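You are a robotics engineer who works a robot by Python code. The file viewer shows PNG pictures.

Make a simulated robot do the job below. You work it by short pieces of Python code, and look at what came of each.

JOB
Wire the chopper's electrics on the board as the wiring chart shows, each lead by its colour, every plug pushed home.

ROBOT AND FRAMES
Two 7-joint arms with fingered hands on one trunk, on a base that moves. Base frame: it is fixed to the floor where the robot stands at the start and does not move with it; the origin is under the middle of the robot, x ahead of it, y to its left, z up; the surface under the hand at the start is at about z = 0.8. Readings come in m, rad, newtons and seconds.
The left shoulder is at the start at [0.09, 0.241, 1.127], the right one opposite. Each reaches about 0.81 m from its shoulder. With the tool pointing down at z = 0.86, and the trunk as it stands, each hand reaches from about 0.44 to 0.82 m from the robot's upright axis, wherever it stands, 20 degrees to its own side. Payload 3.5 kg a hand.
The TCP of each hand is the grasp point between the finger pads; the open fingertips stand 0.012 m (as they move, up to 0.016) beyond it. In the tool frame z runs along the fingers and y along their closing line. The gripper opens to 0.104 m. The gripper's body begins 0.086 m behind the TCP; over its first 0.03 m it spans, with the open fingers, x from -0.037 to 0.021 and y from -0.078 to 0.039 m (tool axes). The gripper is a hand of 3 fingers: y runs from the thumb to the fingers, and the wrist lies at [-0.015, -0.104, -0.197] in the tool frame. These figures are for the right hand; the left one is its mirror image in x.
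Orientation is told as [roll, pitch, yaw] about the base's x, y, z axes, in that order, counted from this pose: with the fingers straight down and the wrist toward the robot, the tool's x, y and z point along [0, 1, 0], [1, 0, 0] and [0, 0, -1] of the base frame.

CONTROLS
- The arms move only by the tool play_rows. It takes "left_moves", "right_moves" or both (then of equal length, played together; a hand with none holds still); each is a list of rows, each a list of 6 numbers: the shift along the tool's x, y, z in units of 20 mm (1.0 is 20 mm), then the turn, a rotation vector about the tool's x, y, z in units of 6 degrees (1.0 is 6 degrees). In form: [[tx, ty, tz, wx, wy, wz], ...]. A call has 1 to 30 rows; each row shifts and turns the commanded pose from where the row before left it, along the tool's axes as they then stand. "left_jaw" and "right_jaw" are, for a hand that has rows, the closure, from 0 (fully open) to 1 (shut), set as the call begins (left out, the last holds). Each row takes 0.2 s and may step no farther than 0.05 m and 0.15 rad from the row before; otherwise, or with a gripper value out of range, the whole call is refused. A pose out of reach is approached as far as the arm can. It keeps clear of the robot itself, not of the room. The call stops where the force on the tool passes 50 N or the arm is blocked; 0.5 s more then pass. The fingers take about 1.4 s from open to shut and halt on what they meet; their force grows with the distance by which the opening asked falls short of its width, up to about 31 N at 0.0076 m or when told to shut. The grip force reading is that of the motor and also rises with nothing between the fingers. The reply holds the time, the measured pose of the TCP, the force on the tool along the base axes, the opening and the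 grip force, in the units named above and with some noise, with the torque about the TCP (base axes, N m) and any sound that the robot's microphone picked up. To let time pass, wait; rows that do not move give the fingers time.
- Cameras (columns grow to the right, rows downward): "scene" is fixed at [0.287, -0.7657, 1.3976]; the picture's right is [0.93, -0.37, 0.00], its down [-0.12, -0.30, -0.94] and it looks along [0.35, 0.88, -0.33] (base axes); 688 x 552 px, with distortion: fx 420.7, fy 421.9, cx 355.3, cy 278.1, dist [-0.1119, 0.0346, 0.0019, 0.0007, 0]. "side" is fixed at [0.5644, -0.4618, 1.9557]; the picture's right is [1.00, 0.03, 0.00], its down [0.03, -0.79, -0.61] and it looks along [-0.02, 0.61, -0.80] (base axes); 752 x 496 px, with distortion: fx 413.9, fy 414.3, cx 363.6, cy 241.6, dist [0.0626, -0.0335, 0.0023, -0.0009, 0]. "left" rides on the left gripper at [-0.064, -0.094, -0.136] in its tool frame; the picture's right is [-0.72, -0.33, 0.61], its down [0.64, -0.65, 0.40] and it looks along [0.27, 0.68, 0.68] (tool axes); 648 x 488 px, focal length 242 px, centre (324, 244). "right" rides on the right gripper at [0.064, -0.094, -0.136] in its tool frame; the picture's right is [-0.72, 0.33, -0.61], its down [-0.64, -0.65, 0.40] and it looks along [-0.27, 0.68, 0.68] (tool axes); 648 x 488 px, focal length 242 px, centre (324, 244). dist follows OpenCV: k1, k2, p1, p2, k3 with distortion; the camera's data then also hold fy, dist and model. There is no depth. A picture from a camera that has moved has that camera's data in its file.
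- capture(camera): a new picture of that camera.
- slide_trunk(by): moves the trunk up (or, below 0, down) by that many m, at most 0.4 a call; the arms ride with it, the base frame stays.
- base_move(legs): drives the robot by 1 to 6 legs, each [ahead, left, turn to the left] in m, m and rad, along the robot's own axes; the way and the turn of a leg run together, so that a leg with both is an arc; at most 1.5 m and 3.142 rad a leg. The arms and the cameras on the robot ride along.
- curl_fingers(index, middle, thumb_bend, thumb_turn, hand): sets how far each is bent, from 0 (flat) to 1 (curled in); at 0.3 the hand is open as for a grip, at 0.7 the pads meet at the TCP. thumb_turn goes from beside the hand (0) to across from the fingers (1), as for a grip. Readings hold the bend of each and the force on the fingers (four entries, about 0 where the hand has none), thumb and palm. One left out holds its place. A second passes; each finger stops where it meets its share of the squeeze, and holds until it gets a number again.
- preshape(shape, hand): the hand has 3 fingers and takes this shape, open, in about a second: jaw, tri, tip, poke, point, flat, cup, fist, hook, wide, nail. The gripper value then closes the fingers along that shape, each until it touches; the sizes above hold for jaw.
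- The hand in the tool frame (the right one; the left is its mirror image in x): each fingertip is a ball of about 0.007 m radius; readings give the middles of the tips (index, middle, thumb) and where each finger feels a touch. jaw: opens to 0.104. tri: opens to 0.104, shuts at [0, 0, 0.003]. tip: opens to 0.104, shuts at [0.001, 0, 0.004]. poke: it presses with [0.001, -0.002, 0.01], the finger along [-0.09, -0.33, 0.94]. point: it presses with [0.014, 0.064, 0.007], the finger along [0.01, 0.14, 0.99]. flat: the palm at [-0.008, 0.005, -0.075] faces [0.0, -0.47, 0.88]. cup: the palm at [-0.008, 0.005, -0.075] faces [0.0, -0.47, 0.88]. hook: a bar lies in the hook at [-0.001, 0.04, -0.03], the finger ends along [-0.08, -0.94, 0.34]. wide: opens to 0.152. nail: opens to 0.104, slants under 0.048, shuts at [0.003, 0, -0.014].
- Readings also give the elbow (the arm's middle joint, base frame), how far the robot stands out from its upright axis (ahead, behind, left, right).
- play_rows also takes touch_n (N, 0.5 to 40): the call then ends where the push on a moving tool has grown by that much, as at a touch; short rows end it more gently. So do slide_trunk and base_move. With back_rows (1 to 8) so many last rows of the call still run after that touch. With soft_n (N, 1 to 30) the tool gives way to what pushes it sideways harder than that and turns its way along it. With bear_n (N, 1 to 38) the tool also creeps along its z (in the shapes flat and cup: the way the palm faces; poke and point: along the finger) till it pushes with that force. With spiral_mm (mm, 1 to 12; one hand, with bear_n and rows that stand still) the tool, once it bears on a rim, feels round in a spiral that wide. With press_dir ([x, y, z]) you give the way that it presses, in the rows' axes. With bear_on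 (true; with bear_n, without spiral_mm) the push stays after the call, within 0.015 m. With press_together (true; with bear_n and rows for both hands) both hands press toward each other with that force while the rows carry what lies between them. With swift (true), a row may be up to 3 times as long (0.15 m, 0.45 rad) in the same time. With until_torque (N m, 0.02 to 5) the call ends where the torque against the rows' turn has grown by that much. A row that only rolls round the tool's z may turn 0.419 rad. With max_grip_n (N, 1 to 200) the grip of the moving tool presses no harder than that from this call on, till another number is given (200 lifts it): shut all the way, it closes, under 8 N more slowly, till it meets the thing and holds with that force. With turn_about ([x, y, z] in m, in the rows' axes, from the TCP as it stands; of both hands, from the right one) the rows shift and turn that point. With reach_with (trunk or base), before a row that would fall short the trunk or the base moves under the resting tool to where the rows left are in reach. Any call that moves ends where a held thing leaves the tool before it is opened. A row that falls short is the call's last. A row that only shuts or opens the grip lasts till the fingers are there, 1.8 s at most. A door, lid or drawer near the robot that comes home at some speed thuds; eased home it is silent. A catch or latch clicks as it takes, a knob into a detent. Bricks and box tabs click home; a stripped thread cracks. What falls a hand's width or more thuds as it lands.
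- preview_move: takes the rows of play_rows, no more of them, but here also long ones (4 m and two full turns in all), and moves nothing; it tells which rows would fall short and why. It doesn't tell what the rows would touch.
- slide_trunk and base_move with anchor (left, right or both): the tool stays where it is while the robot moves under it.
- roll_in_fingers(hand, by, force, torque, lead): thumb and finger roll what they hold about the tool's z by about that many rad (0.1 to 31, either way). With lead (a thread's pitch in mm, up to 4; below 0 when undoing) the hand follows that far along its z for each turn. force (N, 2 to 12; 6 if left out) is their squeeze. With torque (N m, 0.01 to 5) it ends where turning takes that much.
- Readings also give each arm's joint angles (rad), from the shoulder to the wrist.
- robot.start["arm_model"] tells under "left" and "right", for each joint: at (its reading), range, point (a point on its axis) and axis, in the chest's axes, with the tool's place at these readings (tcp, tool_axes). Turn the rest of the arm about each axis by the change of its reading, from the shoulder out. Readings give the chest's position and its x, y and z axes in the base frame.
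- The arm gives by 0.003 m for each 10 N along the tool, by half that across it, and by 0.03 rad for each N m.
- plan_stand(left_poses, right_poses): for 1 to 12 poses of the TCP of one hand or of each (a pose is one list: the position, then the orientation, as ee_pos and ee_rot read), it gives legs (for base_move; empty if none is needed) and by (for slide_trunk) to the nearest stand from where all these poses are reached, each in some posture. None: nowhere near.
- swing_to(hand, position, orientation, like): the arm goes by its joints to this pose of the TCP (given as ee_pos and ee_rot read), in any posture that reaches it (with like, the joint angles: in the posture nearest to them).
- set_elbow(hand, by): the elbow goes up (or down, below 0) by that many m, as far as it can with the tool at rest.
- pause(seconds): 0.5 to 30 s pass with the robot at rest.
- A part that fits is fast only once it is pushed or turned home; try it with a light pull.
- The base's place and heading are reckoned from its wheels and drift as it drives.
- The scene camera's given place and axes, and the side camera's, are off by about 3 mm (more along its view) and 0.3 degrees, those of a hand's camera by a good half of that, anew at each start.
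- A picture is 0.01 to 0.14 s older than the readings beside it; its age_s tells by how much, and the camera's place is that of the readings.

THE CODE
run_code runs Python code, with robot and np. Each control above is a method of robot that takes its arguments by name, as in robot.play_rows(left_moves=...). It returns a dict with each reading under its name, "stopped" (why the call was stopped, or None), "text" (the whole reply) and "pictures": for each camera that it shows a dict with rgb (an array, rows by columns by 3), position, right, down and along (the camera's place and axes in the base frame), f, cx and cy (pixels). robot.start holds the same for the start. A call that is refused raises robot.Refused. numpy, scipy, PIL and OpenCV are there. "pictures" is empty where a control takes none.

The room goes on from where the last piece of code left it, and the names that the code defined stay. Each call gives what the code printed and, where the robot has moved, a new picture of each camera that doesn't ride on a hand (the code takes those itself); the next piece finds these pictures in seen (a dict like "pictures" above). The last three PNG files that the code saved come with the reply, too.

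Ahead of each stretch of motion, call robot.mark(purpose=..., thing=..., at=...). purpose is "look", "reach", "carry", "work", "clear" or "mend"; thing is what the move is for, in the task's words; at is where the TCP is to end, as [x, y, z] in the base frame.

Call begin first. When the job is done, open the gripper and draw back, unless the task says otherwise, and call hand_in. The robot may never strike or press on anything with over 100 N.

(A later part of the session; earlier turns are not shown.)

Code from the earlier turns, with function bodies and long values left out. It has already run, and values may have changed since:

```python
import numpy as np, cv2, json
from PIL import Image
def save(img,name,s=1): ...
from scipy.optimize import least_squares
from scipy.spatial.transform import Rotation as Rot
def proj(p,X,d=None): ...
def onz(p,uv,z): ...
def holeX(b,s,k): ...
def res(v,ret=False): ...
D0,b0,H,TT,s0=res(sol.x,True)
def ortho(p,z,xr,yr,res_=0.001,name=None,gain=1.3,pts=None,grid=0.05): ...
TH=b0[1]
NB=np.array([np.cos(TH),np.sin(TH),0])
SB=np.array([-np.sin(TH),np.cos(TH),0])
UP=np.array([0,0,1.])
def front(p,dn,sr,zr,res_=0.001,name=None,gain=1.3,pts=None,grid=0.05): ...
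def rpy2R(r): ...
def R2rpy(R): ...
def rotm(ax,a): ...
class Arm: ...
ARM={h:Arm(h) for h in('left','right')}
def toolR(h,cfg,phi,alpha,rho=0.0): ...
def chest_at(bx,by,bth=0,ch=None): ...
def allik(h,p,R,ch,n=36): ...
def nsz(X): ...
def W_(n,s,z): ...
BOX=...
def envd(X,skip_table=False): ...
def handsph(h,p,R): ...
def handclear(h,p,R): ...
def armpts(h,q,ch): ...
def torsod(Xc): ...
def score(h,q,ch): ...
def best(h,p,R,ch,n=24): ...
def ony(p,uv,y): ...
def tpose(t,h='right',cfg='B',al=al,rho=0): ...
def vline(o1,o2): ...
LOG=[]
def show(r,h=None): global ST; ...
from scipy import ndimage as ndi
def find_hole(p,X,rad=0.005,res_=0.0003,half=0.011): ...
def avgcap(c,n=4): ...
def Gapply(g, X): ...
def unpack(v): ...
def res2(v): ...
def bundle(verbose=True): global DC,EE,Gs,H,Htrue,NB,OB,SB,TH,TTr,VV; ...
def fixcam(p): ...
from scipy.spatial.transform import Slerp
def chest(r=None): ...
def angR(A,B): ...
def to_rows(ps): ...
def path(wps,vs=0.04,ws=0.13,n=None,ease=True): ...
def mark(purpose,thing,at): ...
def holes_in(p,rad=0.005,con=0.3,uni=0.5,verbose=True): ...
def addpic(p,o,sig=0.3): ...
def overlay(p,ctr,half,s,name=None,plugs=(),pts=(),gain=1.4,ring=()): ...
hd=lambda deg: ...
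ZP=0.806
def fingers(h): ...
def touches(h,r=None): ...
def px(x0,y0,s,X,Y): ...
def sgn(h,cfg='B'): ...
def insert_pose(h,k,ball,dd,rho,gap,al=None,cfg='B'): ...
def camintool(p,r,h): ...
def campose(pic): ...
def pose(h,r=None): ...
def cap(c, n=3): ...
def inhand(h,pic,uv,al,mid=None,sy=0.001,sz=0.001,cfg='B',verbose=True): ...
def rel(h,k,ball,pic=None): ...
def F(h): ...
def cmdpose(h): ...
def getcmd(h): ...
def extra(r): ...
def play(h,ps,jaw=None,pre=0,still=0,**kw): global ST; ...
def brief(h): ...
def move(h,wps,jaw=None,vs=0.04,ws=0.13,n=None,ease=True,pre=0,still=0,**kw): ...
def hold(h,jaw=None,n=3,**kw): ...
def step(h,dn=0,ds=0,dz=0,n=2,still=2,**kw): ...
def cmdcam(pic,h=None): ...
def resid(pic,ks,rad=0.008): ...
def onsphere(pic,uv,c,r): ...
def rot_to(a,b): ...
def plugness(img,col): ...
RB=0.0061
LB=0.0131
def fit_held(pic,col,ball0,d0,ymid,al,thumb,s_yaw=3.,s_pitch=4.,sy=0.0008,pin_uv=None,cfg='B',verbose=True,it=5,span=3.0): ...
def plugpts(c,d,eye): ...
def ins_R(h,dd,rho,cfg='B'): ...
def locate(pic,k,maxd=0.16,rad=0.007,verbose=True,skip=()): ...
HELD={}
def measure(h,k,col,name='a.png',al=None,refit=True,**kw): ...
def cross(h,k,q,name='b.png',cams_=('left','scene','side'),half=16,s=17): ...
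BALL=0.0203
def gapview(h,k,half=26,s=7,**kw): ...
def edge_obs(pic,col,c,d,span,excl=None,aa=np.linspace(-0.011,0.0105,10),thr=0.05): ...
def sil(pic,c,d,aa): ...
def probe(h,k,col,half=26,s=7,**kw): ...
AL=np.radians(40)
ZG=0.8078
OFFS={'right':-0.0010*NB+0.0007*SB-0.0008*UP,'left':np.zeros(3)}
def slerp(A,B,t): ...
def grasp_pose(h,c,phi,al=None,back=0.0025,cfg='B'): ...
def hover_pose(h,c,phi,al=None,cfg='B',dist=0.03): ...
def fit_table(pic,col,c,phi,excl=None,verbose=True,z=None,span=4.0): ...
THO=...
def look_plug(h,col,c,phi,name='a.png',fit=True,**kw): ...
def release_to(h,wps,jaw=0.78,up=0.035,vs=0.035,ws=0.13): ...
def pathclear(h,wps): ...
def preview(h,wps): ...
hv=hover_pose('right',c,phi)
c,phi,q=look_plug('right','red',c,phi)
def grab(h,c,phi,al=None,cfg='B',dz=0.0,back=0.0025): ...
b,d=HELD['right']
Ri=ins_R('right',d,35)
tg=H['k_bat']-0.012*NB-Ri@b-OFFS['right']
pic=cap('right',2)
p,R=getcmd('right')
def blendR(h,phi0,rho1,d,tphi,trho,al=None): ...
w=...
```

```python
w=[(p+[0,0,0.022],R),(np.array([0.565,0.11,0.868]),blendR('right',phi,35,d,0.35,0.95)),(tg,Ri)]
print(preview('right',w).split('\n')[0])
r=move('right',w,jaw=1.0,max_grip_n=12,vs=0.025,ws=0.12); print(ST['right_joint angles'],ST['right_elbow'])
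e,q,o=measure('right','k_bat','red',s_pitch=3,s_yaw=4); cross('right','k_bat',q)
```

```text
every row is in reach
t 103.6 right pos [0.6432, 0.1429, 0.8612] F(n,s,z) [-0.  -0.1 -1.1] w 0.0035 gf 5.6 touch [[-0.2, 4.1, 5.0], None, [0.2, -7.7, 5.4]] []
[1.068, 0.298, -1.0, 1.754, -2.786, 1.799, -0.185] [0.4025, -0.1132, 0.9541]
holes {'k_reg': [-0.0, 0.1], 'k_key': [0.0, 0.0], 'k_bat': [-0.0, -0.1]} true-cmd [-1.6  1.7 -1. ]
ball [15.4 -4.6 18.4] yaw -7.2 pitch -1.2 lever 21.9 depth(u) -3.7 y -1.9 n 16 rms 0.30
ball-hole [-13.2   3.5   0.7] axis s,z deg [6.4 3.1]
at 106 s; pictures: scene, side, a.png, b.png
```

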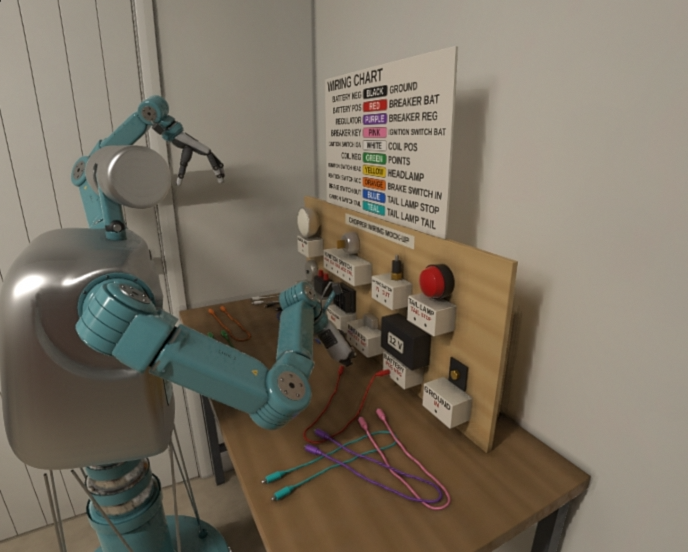

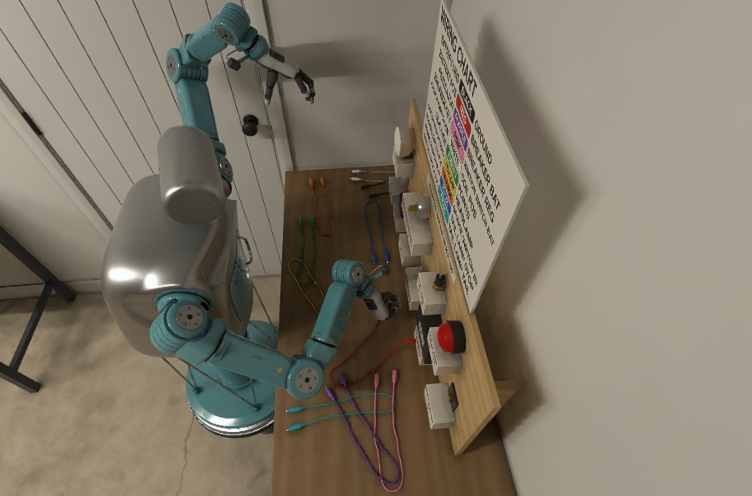

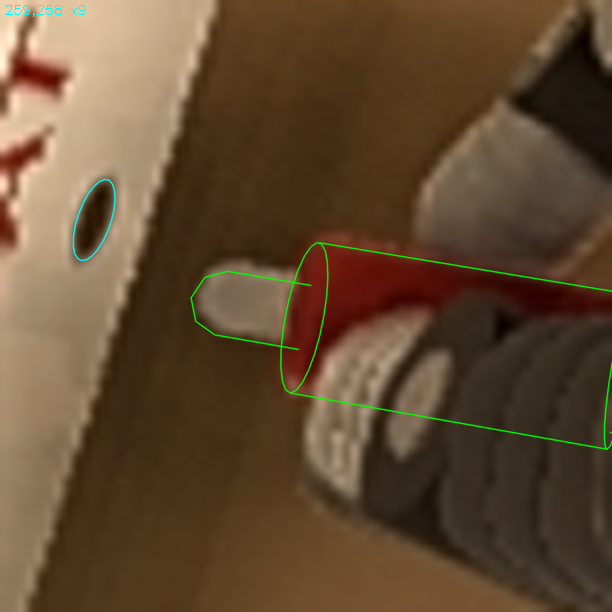

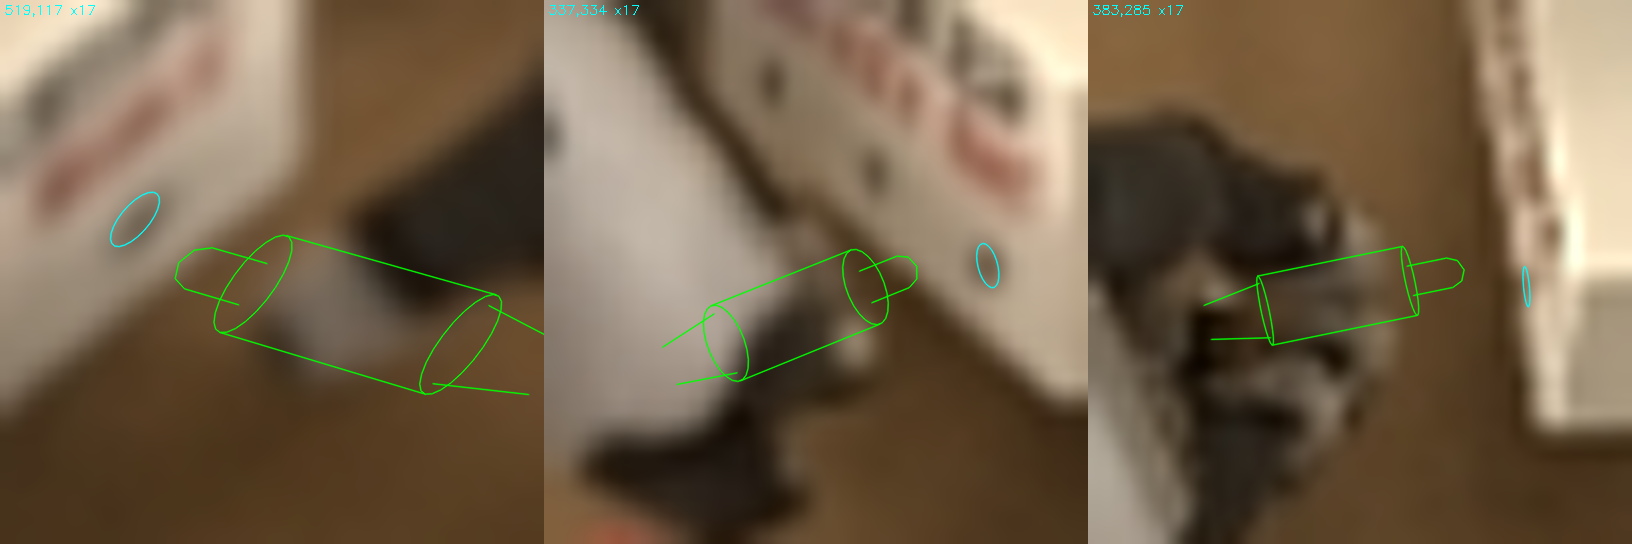

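```python
pr=cap('right',3); save(pr['rgb']*1.0,'a.png',1.4)
sd=cap('side',6); sc=cap('scene',6)
A=[ortho(x,ZP,(0.40,0.70),(-0.14,0.22),0.0005,grid=0.02,gain=1.6) for x in(sd,sc)]
Image.fromarray(np.hstack(A)).save('b.png')
```

```text
at 106 s; pictures: a.png, b.png
```

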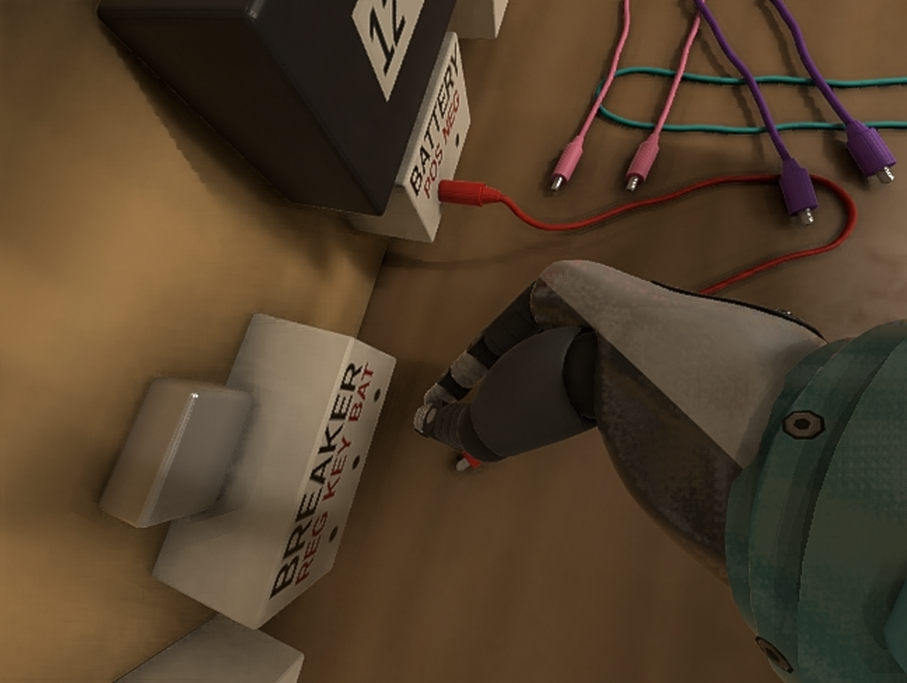

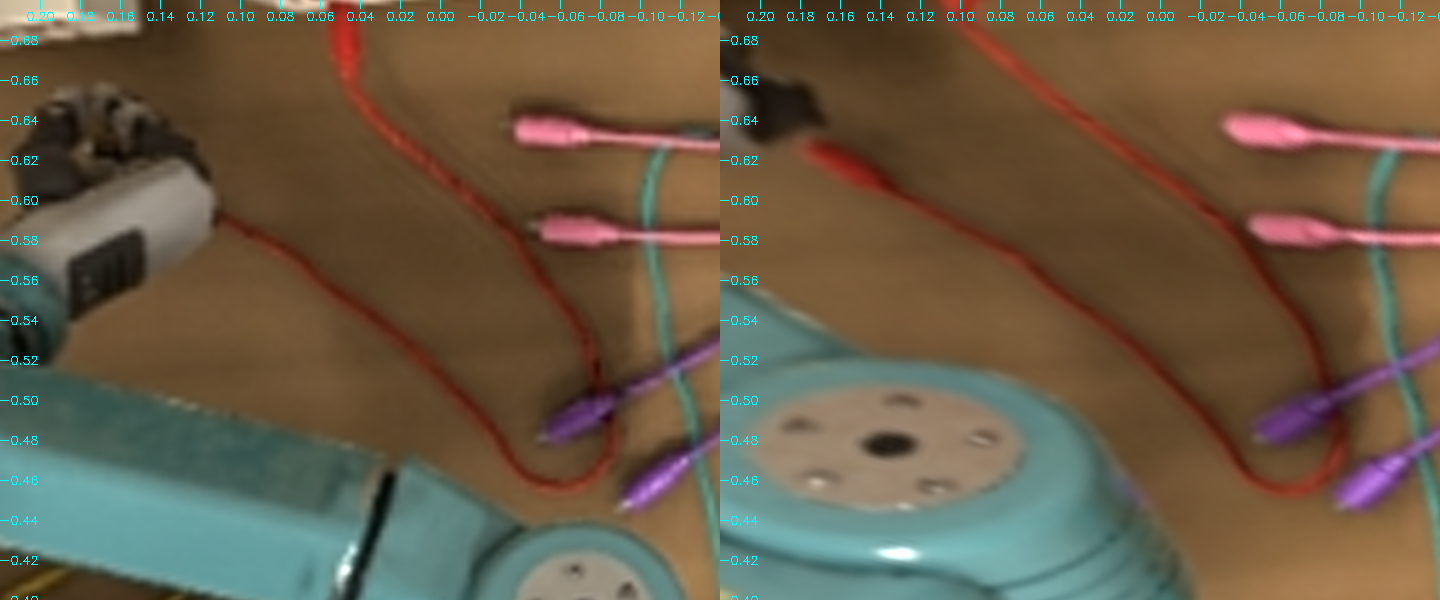

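```python
for l in LOG[-22:]: 
    t=np.array(l['right_fingertips']); print(l['time'],'gf',l['right_finger_force'],'w',l['right_gripper_width'],'dist %.1f'%((t[0,1]-t[2,1])*1e3),(t[[0,2]]*1e3).round(1).tolist())
print(onz(pr,(461/1.4,466/1.4),ZP))
AL=np.radians(52); AE=AL
pinw=onz(pr,(461/1.4,466/1.4),ZP); phi=62; c=pinw-0.02*hd(phi); print(c)
hv=hover_pose('right',c,phi); p,R=getcmd('right')
mark('mend','second plug of the red lead',grasp_pose('right',c,phi)[0])
w=[(np.array([0.61,0.135,0.858]),slerp(R,hv[1],0.6)),hv]; print(pathclear('right',w),preview('right',w+[grasp_pose('right',c,phi)]))
```

```text
72.5 gf 7.4 w 0.0126 dist 22.7 [[0.3, 10.8, 3.4], [0.6, -11.9, 1.4]]
73.4 gf 9.8 w 0.0111 dist 21.2 [[0.6, 10.6, 4.4], [-1.5, -10.6, 1.6]]
74.3 gf 10.0 w 0.0118 dist 22.7 [[1.5, 11.5, 3.1], [-2.0, -11.2, 1.4]]
75.2 gf 9.7 w 0.0118 dist 22.1 [[1.5, 11.5, 3.1], [-1.2, -10.6, 1.7]]
76.5 gf 14.1 w 0.0057 dist 8.5 [[1.4, 5.1, 1.5], [-2.1, -3.4, -0.4]]
78.8 gf 31.1 w 0.0041 dist -7.1 [[2.9, -0.3, -0.3], [-7.2, 6.8, -4.3]]
79.7 gf 31.1 w 0.0041 dist -11.2 [[3.0, -2.5, -0.7], [-7.3, 8.7, -5.0]]
80.6 gf 31.0 w 0.0042 dist -12.9 [[3.0, -2.5, -0.7], [-7.4, 10.4, -5.4]]
81.8 gf 0.1 w 0.0273 dist 44.2 [[-0.2, 21.3, 4.3], [-0.5, -22.9, 3.7]]
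83.8 gf 0.1 w 0.0245 dist 39.5 [[0.5, 18.4, 4.1], [0.3, -21.1, 3.3]]
85.1 gf 9.7 w 0.0074 dist 22.6 [[0.6, 9.0, 4.5], [0.3, -13.6, 2.8]]
87.2 gf 9.8 w 0.006 dist 22.6 [[0.6, 9.0, 4.5], [0.3, -13.6, 2.8]]
88.1 gf 14.8 w 0.0048 dist 21.0 [[1.6, 7.4, 5.0], [0.3, -13.6, 2.8]]
89.0 gf 15.1 w 0.0048 dist 21.3 [[1.9, 8.6, 4.9], [-1.3, -12.7, 2.6]]
89.9 gf 15.3 w 0.0048 dist 21.3 [[1.9, 8.6, 4.9], [-1.3, -12.7, 2.6]]
90.8 gf 15.3 w 0.0062 dist 22.2 [[1.7, 9.0, 3.9], [0.7, -13.2, 2.3]]
91.9 gf 9.6 w 0.0053 dist 22.7 [[1.7, 9.0, 3.9], [2.0, -13.7, 3.4]]
96.3 gf 0.1 w 0.0263 dist 39.6 [[-0.2, 18.8, 3.8], [0.7, -20.8, 3.1]]
97.8 gf 0.1 w 0.0267 dist 38.4 [[-0.2, 18.8, 3.8], [0.9, -19.6, 3.2]]
98.9 gf 5.4 w 0.0013 dist 24.2 [[1.1, 10.9, 5.4], [0.6, -13.3, 4.4]]
100.0 gf 11.7 w 0.0053 dist 21.9 [[2.5, 9.7, 3.8], [2.3, -12.2, 2.8]]
103.6 gf 5.6 w 0.0035 dist 22.5 [[0.8, 9.2, 5.2], [1.3, -13.3, 3.6]]
[0.62721164 0.17232495 0.806     ]
[0.61782221 0.154666   0.806     ]
[45 47 51 55 58 59 60 60 57 52 47 44] right hand would fall short: row 7, 8 (row 7: joint 3, 5 at its end (1 is at the shoulder); short by 0.005 m and 0.07 rad; another posture of the arm reaches the last pose; with reach_with the robot looks for a place from which the rows are in reach)
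right fingertips at the last pose, as now bent (base frame): [[0.622, 0.151, 0.806], [0.592, 0.114, 0.83], [0.611, 0.156, 0.807]]
at 106 s; pictures: scene, side
```

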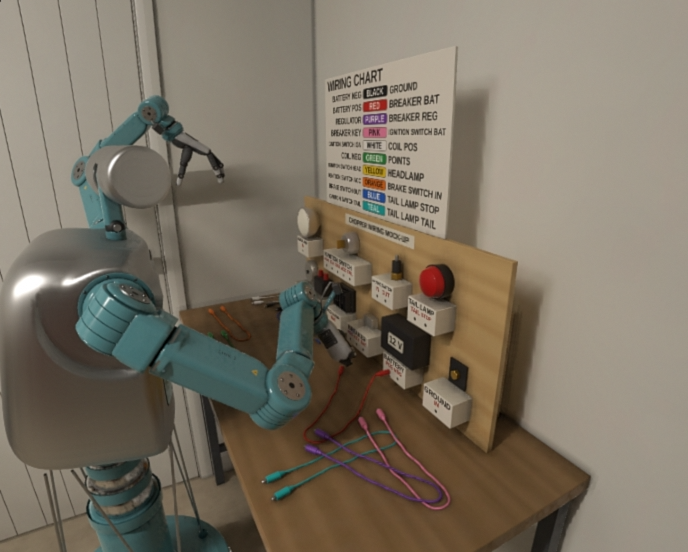

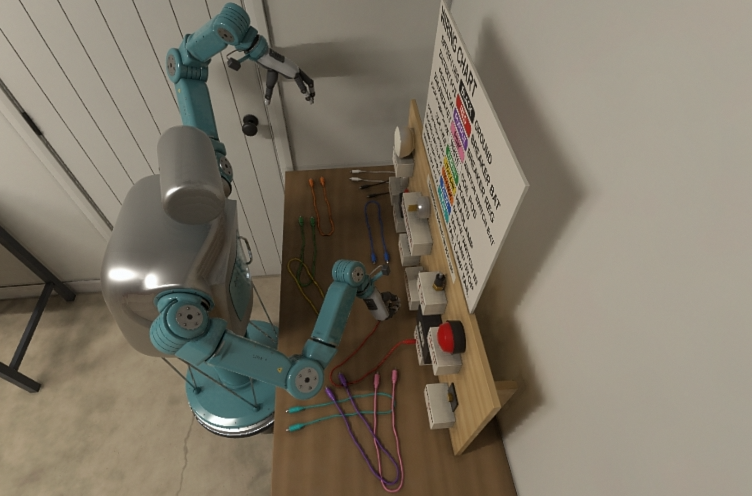

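```python
import inspect, time
names=['move','play','hold','step','grab','grasp_pose','hover_pose','ins_R','toolR','blendR','preview','release_to','look_plug','measure','probe','getcmd','brief','show']
ps=cap('side',2); pr=cap('right',2); pc=cap('scene',2)
from PIL import Image
Image.fromarray(ps['rgb'].astype('uint8')).resize((1504,992),Image.LANCZOS).save('s1.png')
Image.fromarray(pr['rgb'].astype('uint8')).resize((1296,976),Image.LANCZOS).save('s2.png')
Image.fromarray(pc['rgb'].astype('uint8')).resize((1376,1104),Image.LANCZOS).save('s3.png')
```

```text
at 106 s; pictures: s1.png, s2.png, s3.png
```

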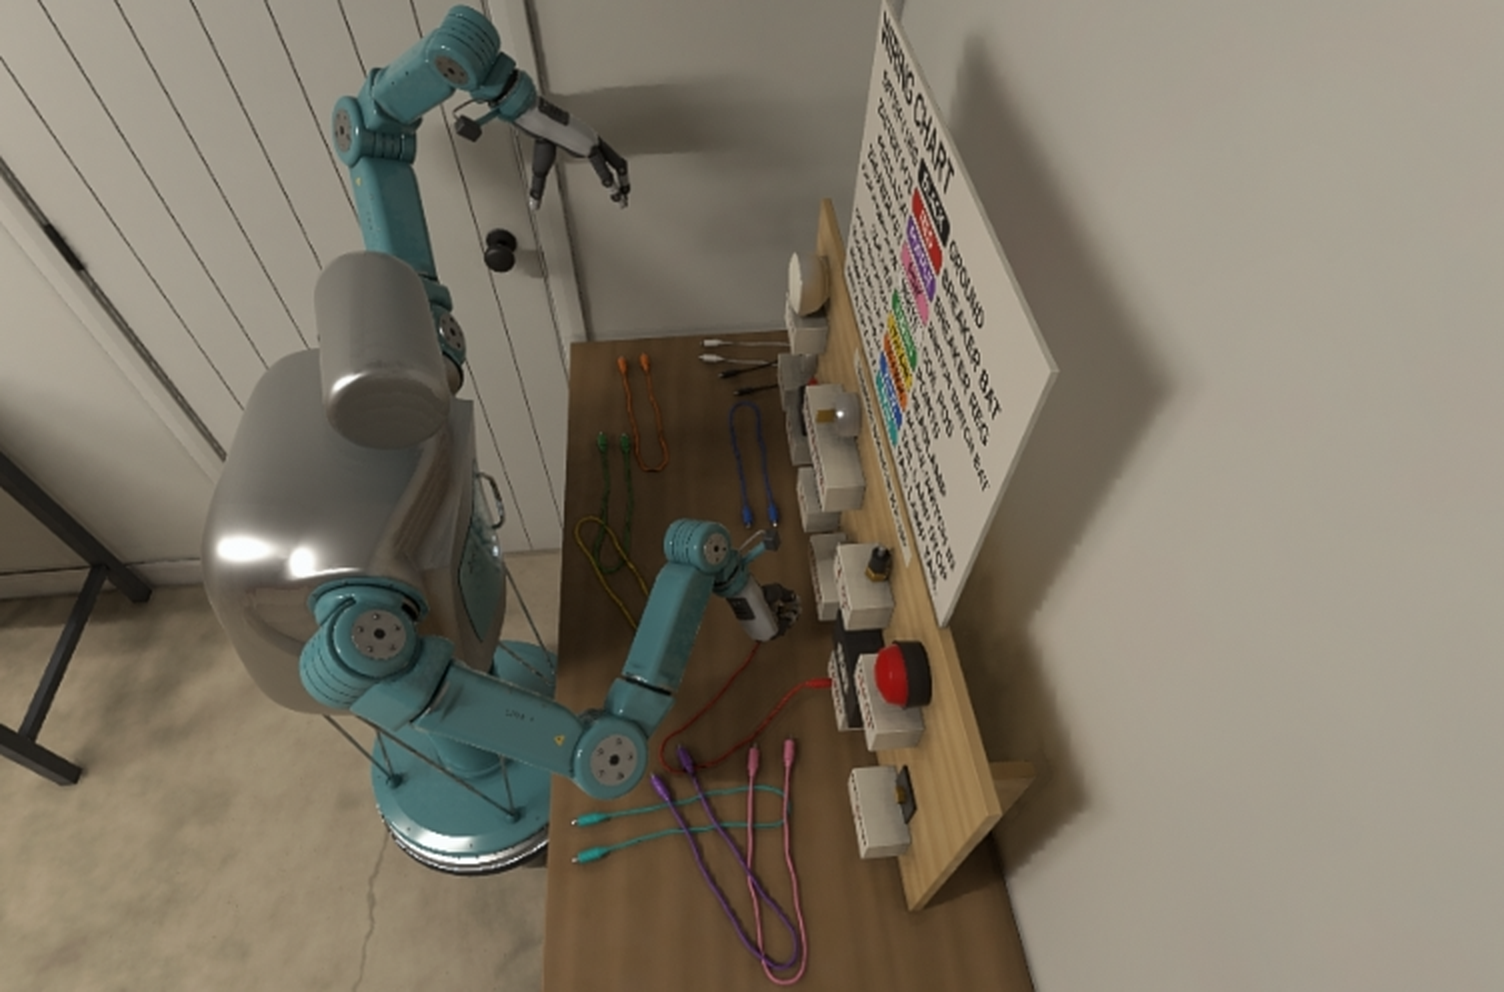

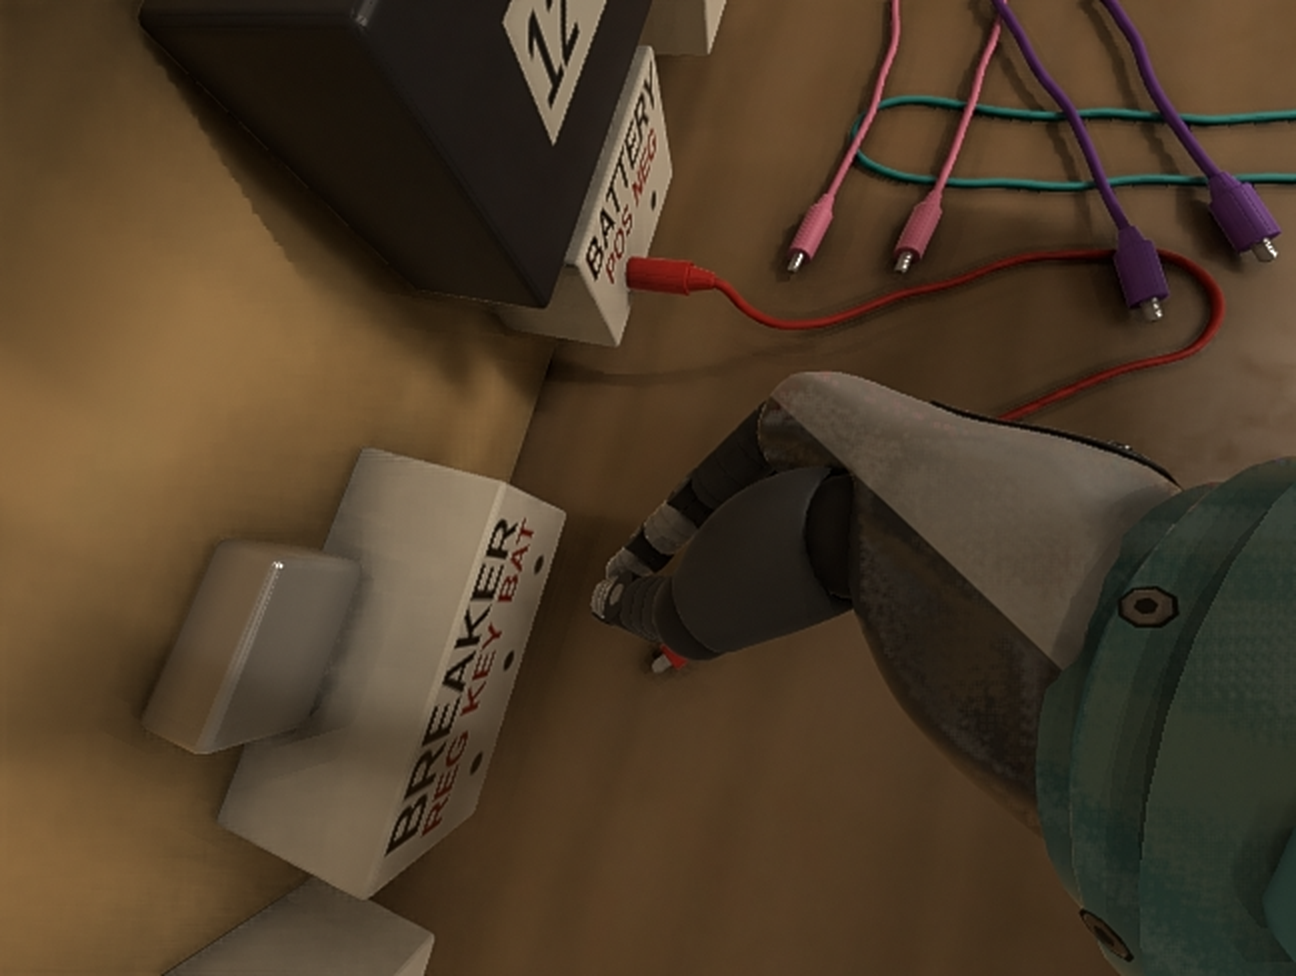

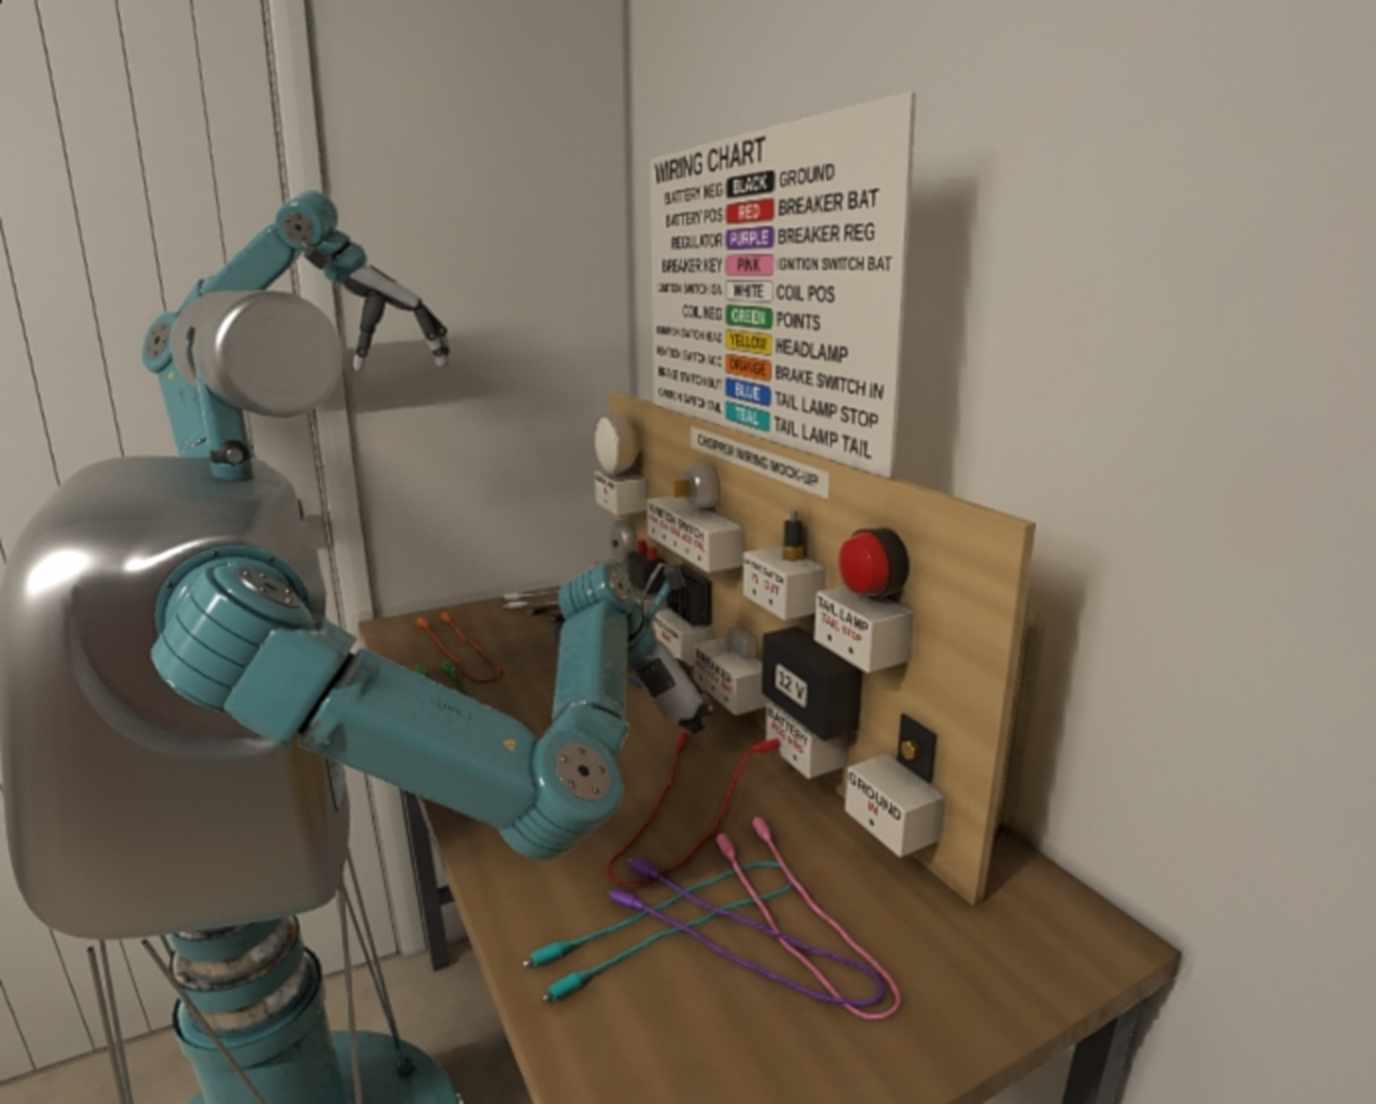

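```python
print(len(LOG))
for i,r in enumerate(LOG):
    if 'right_ee_pos' not in r: continue
    tc=touches('right',r)
    print(i,r['time'],np.round(r['right_ee_pos'],4).tolist(),'Fz',r['right_ft_force'][2],'w',r['right_gripper_width'],'gf',r['right_finger_force'],'ff',r['right_finger forces'],'tips',(np.array(r['right_fingertips'])*1e3).round(1).tolist(),'tc',None if tc is None else [None if t is None else (t*1e3).round(1).tolist() for t in tc]) if r['right_ee_pos'][2]<0.83 or i>len(LOG)-4 else None
print(ST['text'])
```

```text
52
1 8.4 [0.57, 0.0282, 0.8125] Fz 0.9 w 0.0354 gf 0.1 ff [0.1, 0.0, 0.0, 0.0, 0.2, 0.0] tips [[0.3, 22.9, 4.1], [-8.5, -4.2, -46.9], [-0.2, -23.9, 2.3]] tc None
3 13.8 [0.5709, 0.0267, 0.8229] Fz 0.3 w 0.022 gf 0.1 ff [0.0, 0.1, 0.1, 0.0, 0.0, 0.0] tips [[0.3, 19.5, 4.6], [-8.0, -2.8, -46.5], [0.2, -21.9, 3.1]] tc None
4 15.2 [0.5713, 0.029, 0.8128] Fz 0.9 w 0.0239 gf 0.1 ff [1.1, 0.0, 0.0, 0.1, 0.1, 0.0] tips [[0.3, 19.5, 4.6], [-8.0, -2.8, -46.5], [0.2, -21.9, 3.1]] tc [[-5.0, 20.0, 11.1], None, None]
5 23.6 [0.5725, 0.0311, 0.8132] Fz 10.5 w 0.0252 gf 0.0 ff [0.0, 0.1, 0.0, 0.0, 10.5, 0.0] tips [[0.4, 19.0, 4.4], [-7.5, -3.7, -46.9], [2.0, -19.4, 2.9]] tc [None, None, [-4.1, -20.9, 9.9]]
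48 97.8 [0.5203, 0.0635, 0.8125] Fz 5.4 w 0.0267 gf 0.1 ff [2.9, 0.0, 0.0, 0.1, 3.3, 0.0] tips [[-0.2, 18.8, 3.8], [-8.0, -2.2, -47.5], [0.9, -19.6, 3.2]] tc [[-4.9, 20.1, 10.4], None, [-4.2, -22.0, 10.9]]
49 98.9 [0.5208, 0.0631, 0.8129] Fz 7.7 w 0.0013 gf 5.4 ff [6.6, 0.0, 0.0, 0.0, 4.7, 0.0] tips [[1.1, 10.9, 5.4], [-8.0, -2.2, -47.5], [0.6, -13.3, 4.4]] tc [[-1.9, 9.8, 9.7], None, [-2.0, -11.6, 8.3]]
50 100.0 [0.5206, 0.0633, 0.812] Fz 6.8 w 0.0053 gf 11.7 ff [13.1, 0.1, 0.0, 0.0, 16.0, 0.1] tips [[2.5, 9.7, 3.8], [-8.4, -3.6, -55.7], [2.3, -12.2, 2.8]] tc [[1.2, 3.9, 5.0], None, [0.3, -9.5, 5.7]]
51 103.6 [0.6432, 0.1429, 0.8612] Fz -1.1 w 0.0035 gf 5.6 ff [5.6, 0.0, 0.1, 0.0, 5.6, 0.0] tips [[0.8, 9.2, 5.2], [-8.5, -2.4, -57.7], [1.3, -13.3, 3.6]] tc [[-0.2, 4.1, 5.0], None, [0.2, -7.7, 5.4]]
time: 103.6
left_ee_pos: [0.3271, 0.5298, 1.2799]
left_ee_rot: [0.002, 0.001, 0.116]
left_ft_force: [1.9, 0.5, 0.1]
left_wrist_torque: [0.01, -0.01, 0.0]
left_gripper_width: 0.1037
left_finger_force: 0.0
left_shape: jaw
left_bend: [0.3, 0.3, 0.3, 0.97]
left_finger forces: [0.1, 0.1, 0.1, 0.1, 0.0, 0.0]
left_fingertips: [[-0.0062, 0.0577, 0.0033], [0.0112, 0.0589, 0.004], [-0.0001, -0.0595, 0.0016]]
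left_joint angles: [0.583, 2.159, 0.56, 1.869, 2.183, -1.614, 0.557]
left_elbow: [0.0275, 0.6385, 1.3074]
right_ee_pos: [0.6432, 0.1429, 0.8612]
right_ee_rot: [0.701, 0.61, -1.459]
right_ft_force: [0.0, -0.1, -1.1]
right_wrist_torque: [0.0, 0.03, 0.01]
right_gripper_width: 0.0035
right_finger_force: 5.6
right_shape: tip
right_bend: [0.67, 1.0, 0.67, 1.0]
right_finger forces: [5.6, 0.0, 0.1, 0.0, 5.6, 0.0]
right_fingertips: [[0.0008, 0.0092, 0.0052], [-0.0085, -0.0024, -0.0577], [0.0013, -0.0133, 0.0036]]
right_touch: [[-0.0002, 0.0041, 0.005], -, [0.0002, -0.0077, 0.0054]]
right_joint angles: [1.068, 0.298, -1.0, 1.754, -2.786, 1.799, -0.185]
right_elbow: [0.4025, -0.1132, 0.9541]
right joints allow a turn about the tool's z of: [2.967, -1.047]
trunk travel left (down, up): [-0.227, 0.527]
robot x, y, heading: [0.04, 0.1561, 0.119]
stands out: [0.612, 0.24, 0.56, 0.373]
chest position: [0.1091, 0.1613, 1.1338]
chest axes: [[0.9746, 0.1127, -0.1933], [-0.1148, 0.9934, -0.0002], [0.192, 0.0224, 0.9811]]
at 106 s; pictures: none, as the robot has not moved
```

```python
print(ARM['right'].lim.round(2).tolist()); print(ARM['left'].lim.round(2).tolist())
print({k:nsz(v)[0].round(4).tolist() for k,v in H.items()})
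print(BOX)
print(c,phi,OFFS,ZG,BALL,LB,RB)
```

```text
[[-1.15, 2.97], [-0.4, 2.57], [-2.57, 2.57], [0.03, 2.51], [-2.86, 2.86], [-2.01, 2.01], [-3.0, 3.0]]
[[-1.15, 2.97], [-0.4, 2.57], [-2.57, 2.57], [0.03, 2.51], [-2.86, 2.86], [-2.01, 2.01], [-3.0, 3.0]]
{'headlamp': [-0.0, 0.5601, 1.0336], 'i_head': [-0.0, 0.3722, 1.0336], 'i_ign': [0.0, 0.3362, 1.0336], 'i_bat': [-0.0, 0.3002, 1.0336], 'i_acc': [-0.0, 0.2642, 1.0336], 'i_tail': [0.0, 0.2282, 1.0336], 'b_in': [0.0, 0.0883, 1.0336], 'b_out': [-0.0, 0.0523, 1.0336], 't_tail': [-0.0, -0.0617, 1.0336], 't_stop': [-0.0, -0.0977, 1.0336], 'points': [-0.0, 0.6, 0.859], 'c_neg': [-0.0, 0.4933, 0.859], 'c_pos': [-0.0, 0.4573, 0.859], 'reg': [-0.0, 0.3352, 0.859], 'k_reg': [-0.0, 0.2265, 0.859], 'k_key': [-0.0, 0.1905, 0.859], 'k_bat': [-0.0, 0.1545, 0.859], 'bat_pos': [-0.0, 0.0285, 0.859], 'bat_neg': [-0.0, -0.0075, 0.859], 'ground': [-0.0, -0.1495, 0.859]}
[((-0.43, 0.82, 0), (-0.35, 0.9, 2.2)), ((-0.53, 0.765, 1.0), (-0.44, 0.85, 1.09)), ((0, -0.198, 0.843), (0.06, -0.105, 0.902)), ((0, -0.055, 0.843), (0.06, 0.075, 0.99)), ((0, 0.13, 0.843), (0.06, 0.25, 0.902)), ((0, 0.29, 0.843), (0.06, 0.382, 0.902)), ((0, 0.43, 0.843), (0.06, 0.523, 0.902)), ((0, 0.555, 0.843), (0.06, 0.65, 0.902)), ((0.018, 0.15, 0.9), (0.06, 0.645, 0.99)), ((0, -0.128, 1.018), (0.06, -0.034, 1.15)), ((0, 0.023, 1.018), (0.06, 0.116, 1.077)), ((0.01, 0.05, 1.07), (0.06, 0.09, 1.14)), ((0, 0.204, 1.018), (0.06, 0.396, 1.077)), ((-0.005, 0.27, 1.07), (0.06, 0.33, 1.14)), ((0, 0.515, 1.018), (0.06, 0.612, 1.18)), ((0.06, -0.245, 0.79), (0.12, 0.7, 1.2)), ((0.06, -0.02, 1.2), (0.12, 0.52, 1.65)), ((-3, 0.84, 0), (1, 1.2, 3)), ((-0.395, -0.42, 0.72), (0.2, 0.82, 0.8)), ((0.2, -2, 0), (0.5, 2, 3))]
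[0.61782221 0.154666   0.806     ] 62 {'right': array([-0.00107338,  0.00058125, -0.0008    ]), 'left': array([0., 0., 0.])} 0.8078 0.0203 0.0131 0.0061
at 106 s; pictures: none, as the robot has not moved
```

```python
ch=chest()
def branches(h,p,R,ch=None,n=48):
    ch=ch or chest(); out={}
    for q,e,_ in allik(h,p,R,ch,n):
        key=(int(np.sign(q[4])) if abs(q[4])>1.3 else 0,int(np.sign(q[5]))); s=score(h,q,ch)
        if key not in out or s>out[key][0]: out[key]=(round(s,2),q.round(2).tolist(),e.round(2).tolist())
    return out
for al in (0,20,35):
    p,R=grasp_pose('right',c,phi,np.radians(al)); print(al,branches('right',p,R))
AL=AE=np.radians(35)
hv=hover_pose('right',c,phi); gp=grasp_pose('right',c,phi)
p0,R0=getcmd('right')
for tr in (1.0,0.7,0.4):
    via=(np.array([0.605,0.135,0.862]),blendR('right',phi,35,None,0.45,tr))
    print(tr,preview('right',[via,hv,gp]).split('\n')[:3],pathclear('right',[via,hv,gp]))
print(preview('right',[hv,gp]).split('\n')[:3])
```

```text
0 {(1, -1): (np.float64(0.17), [2.03, -0.04, -2.39, 1.5, 1.32, -1.11, 2.25], [0.45, -0.01, 1.19]), (-1, 1): (np.float64(0.56), [1.75, 0.16, -1.98, 1.5, -2.15, 1.45, -1.04], [0.46, -0.06, 1.12]), (0, -1): (np.float64(0.56), [1.75, 0.16, -1.98, 1.5, 0.99, -1.45, 2.1], [0.46, -0.06, 1.12]), (1, 1): (np.float64(0.06), [0.77, -0.17, -0.56, 1.5, 2.71, 1.79, -2.11], [0.33, 0.01, 0.9])}
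20 {(0, -1): (np.float64(0.64), [1.61, 0.4, -1.85, 1.77, 0.61, -1.36, 2.33], [0.45, -0.14, 1.08]), (1, 1): (np.float64(0.04), [0.58, -0.08, -0.48, 1.77, 2.82, 1.56, -2.0], [0.29, -0.02, 0.86]), (-1, 1): (np.float64(0.44), [1.8, 0.33, -2.09, 1.77, -2.42, 1.23, -0.64], [0.46, -0.11, 1.13])}
35 {(0, -1): (np.float64(0.7), [1.22, 0.56, -1.5, 1.88, 0.22, -1.31, 2.29], [0.4, -0.18, 0.99]), (1, 1): (np.float64(-0.1), [0.38, -0.16, -0.3, 1.88, 2.86, 1.26, -2.08], [0.23, -0.01, 0.84]), (-1, 1): (np.float64(0.16), [1.94, 0.29, -2.4, 1.88, -2.7, 1.05, -0.08], [0.46, -0.11, 1.16])}
1.0 ['every row is in reach', 'right fingertips at the last pose, as now bent (base frame): [[0.622, 0.151, 0.805], [0.596, 0.122, 0.841], [0.611, 0.156, 0.806]]'] [45 48 54 56 57 57 58 55 52 50 48 46 38 24]
0.7 ['every row is in reach', 'right fingertips at the last pose, as now bent (base frame): [[0.622, 0.151, 0.805], [0.596, 0.122, 0.841], [0.611, 0.156, 0.806]]'] [45 48 54 59 61 62 58 55 52 49 46 38 24]
0.4 ['every row is in reach', 'right fingertips at the last pose, as now bent (base frame): [[0.622, 0.151, 0.805], [0.596, 0.122, 0.841], [0.611, 0.156, 0.806]]'] [45 48 53 59 62 63 61 58 54 50 46 38 24]
['every row is in reach', 'right fingertips at the last pose, as now bent (base frame): [[0.622, 0.151, 0.805], [0.596, 0.122, 0.841], [0.611, 0.156, 0.806]]']
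at 106 s; pictures: scene, side
```

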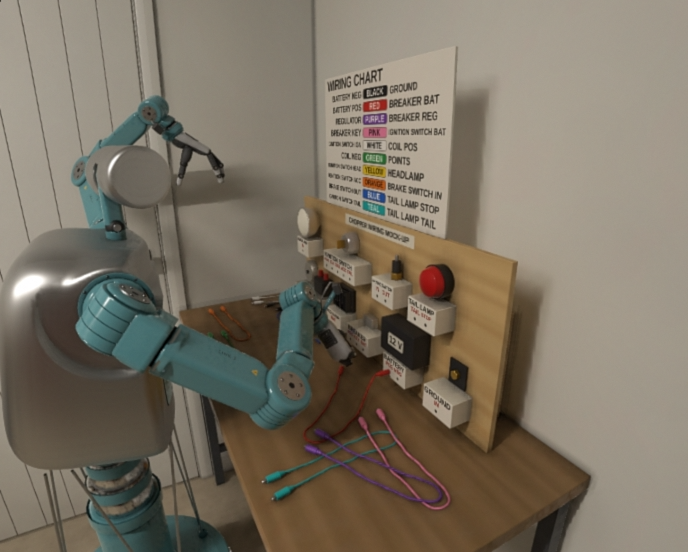

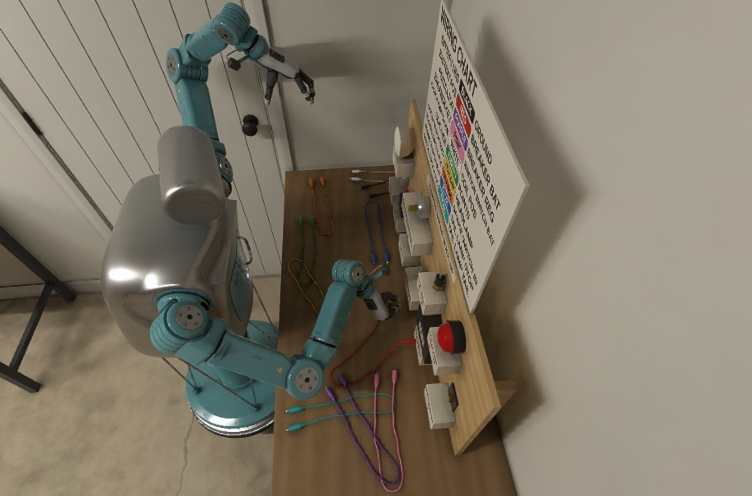

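```python
mark('mend','red lead plug',gp[0])
r=robot.preshape(shape='nail',hand='right'); show(r,'right')
via=(np.array([0.612,0.137,0.860]),blendR('right',phi,35,None,0.45,0.7))
print(preview('right',[via,hv]).split('\n')[0])
r=move('right',[via,hv],jaw=0.76,vs=0.03); show(r,'right')
c,phi,q=look_plug('right','red',c,phi); print(c,phi)
Image.fromarray(np.clip(q['rgb']*1.5,0,255).astype('uint8')).resize((1296,976),Image.LANCZOS).save('b.png')
```

```text
t 107.2 stopped None
right pos [0.6428, 0.1424, 0.861] rot [0.699, 0.608, -1.457] F [-0.3, -0.3, -0.6] T [-0.01, 0.02, 0.02] w 0.0952 gf 0.1
   tips [[0.0002, 0.0552, 0.0046], [-0.0089, -0.0036, -0.0466], [0.0003, -0.0574, 0.0015]] ff [0.0, 0.0, 0.0, 0.0, 0.0, 0.1] q [1.066, 0.298, -0.998, 1.756, -2.786, 1.801, -0.188] elb [0.3961, -0.1125, 0.951]
every row is in reach
t 109.9 right pos [0.6089, 0.1355, 0.8415] F(n,s,z) [ 0.1 -0.5 -0.2] w 0.0246 gf 0.1 touch None []
t 109.9 stopped None
right pos [0.6089, 0.1355, 0.8415] rot [0.614, -0.003, -0.49] F [0.2, -0.5, -0.2] T [-0.02, 0.01, 0.02] w 0.0246 gf 0.1
   tips [[0.0022, 0.0195, -0.0133], [-0.0096, -0.0033, -0.0463], [0.002, -0.0207, -0.0145]] ff [0.1, 0.1, 0.0, 0.0, 0.1, 0.1] q [1.286, 0.625, -1.485, 2.004, -2.852, 1.368, -0.862] elb [0.4055, -0.202, 1.0099]
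   >> ["right joints allow a turn about the tool's z of: [5.061, 0.0]"]
plug [0.6183 0.1584] phi 58.7 n 26 front 6 rms 0.59
[0.61828726 0.15841255 0.806     ] 58.722885863525136
at 110 s; pictures: scene, side, a.png, b.png
```

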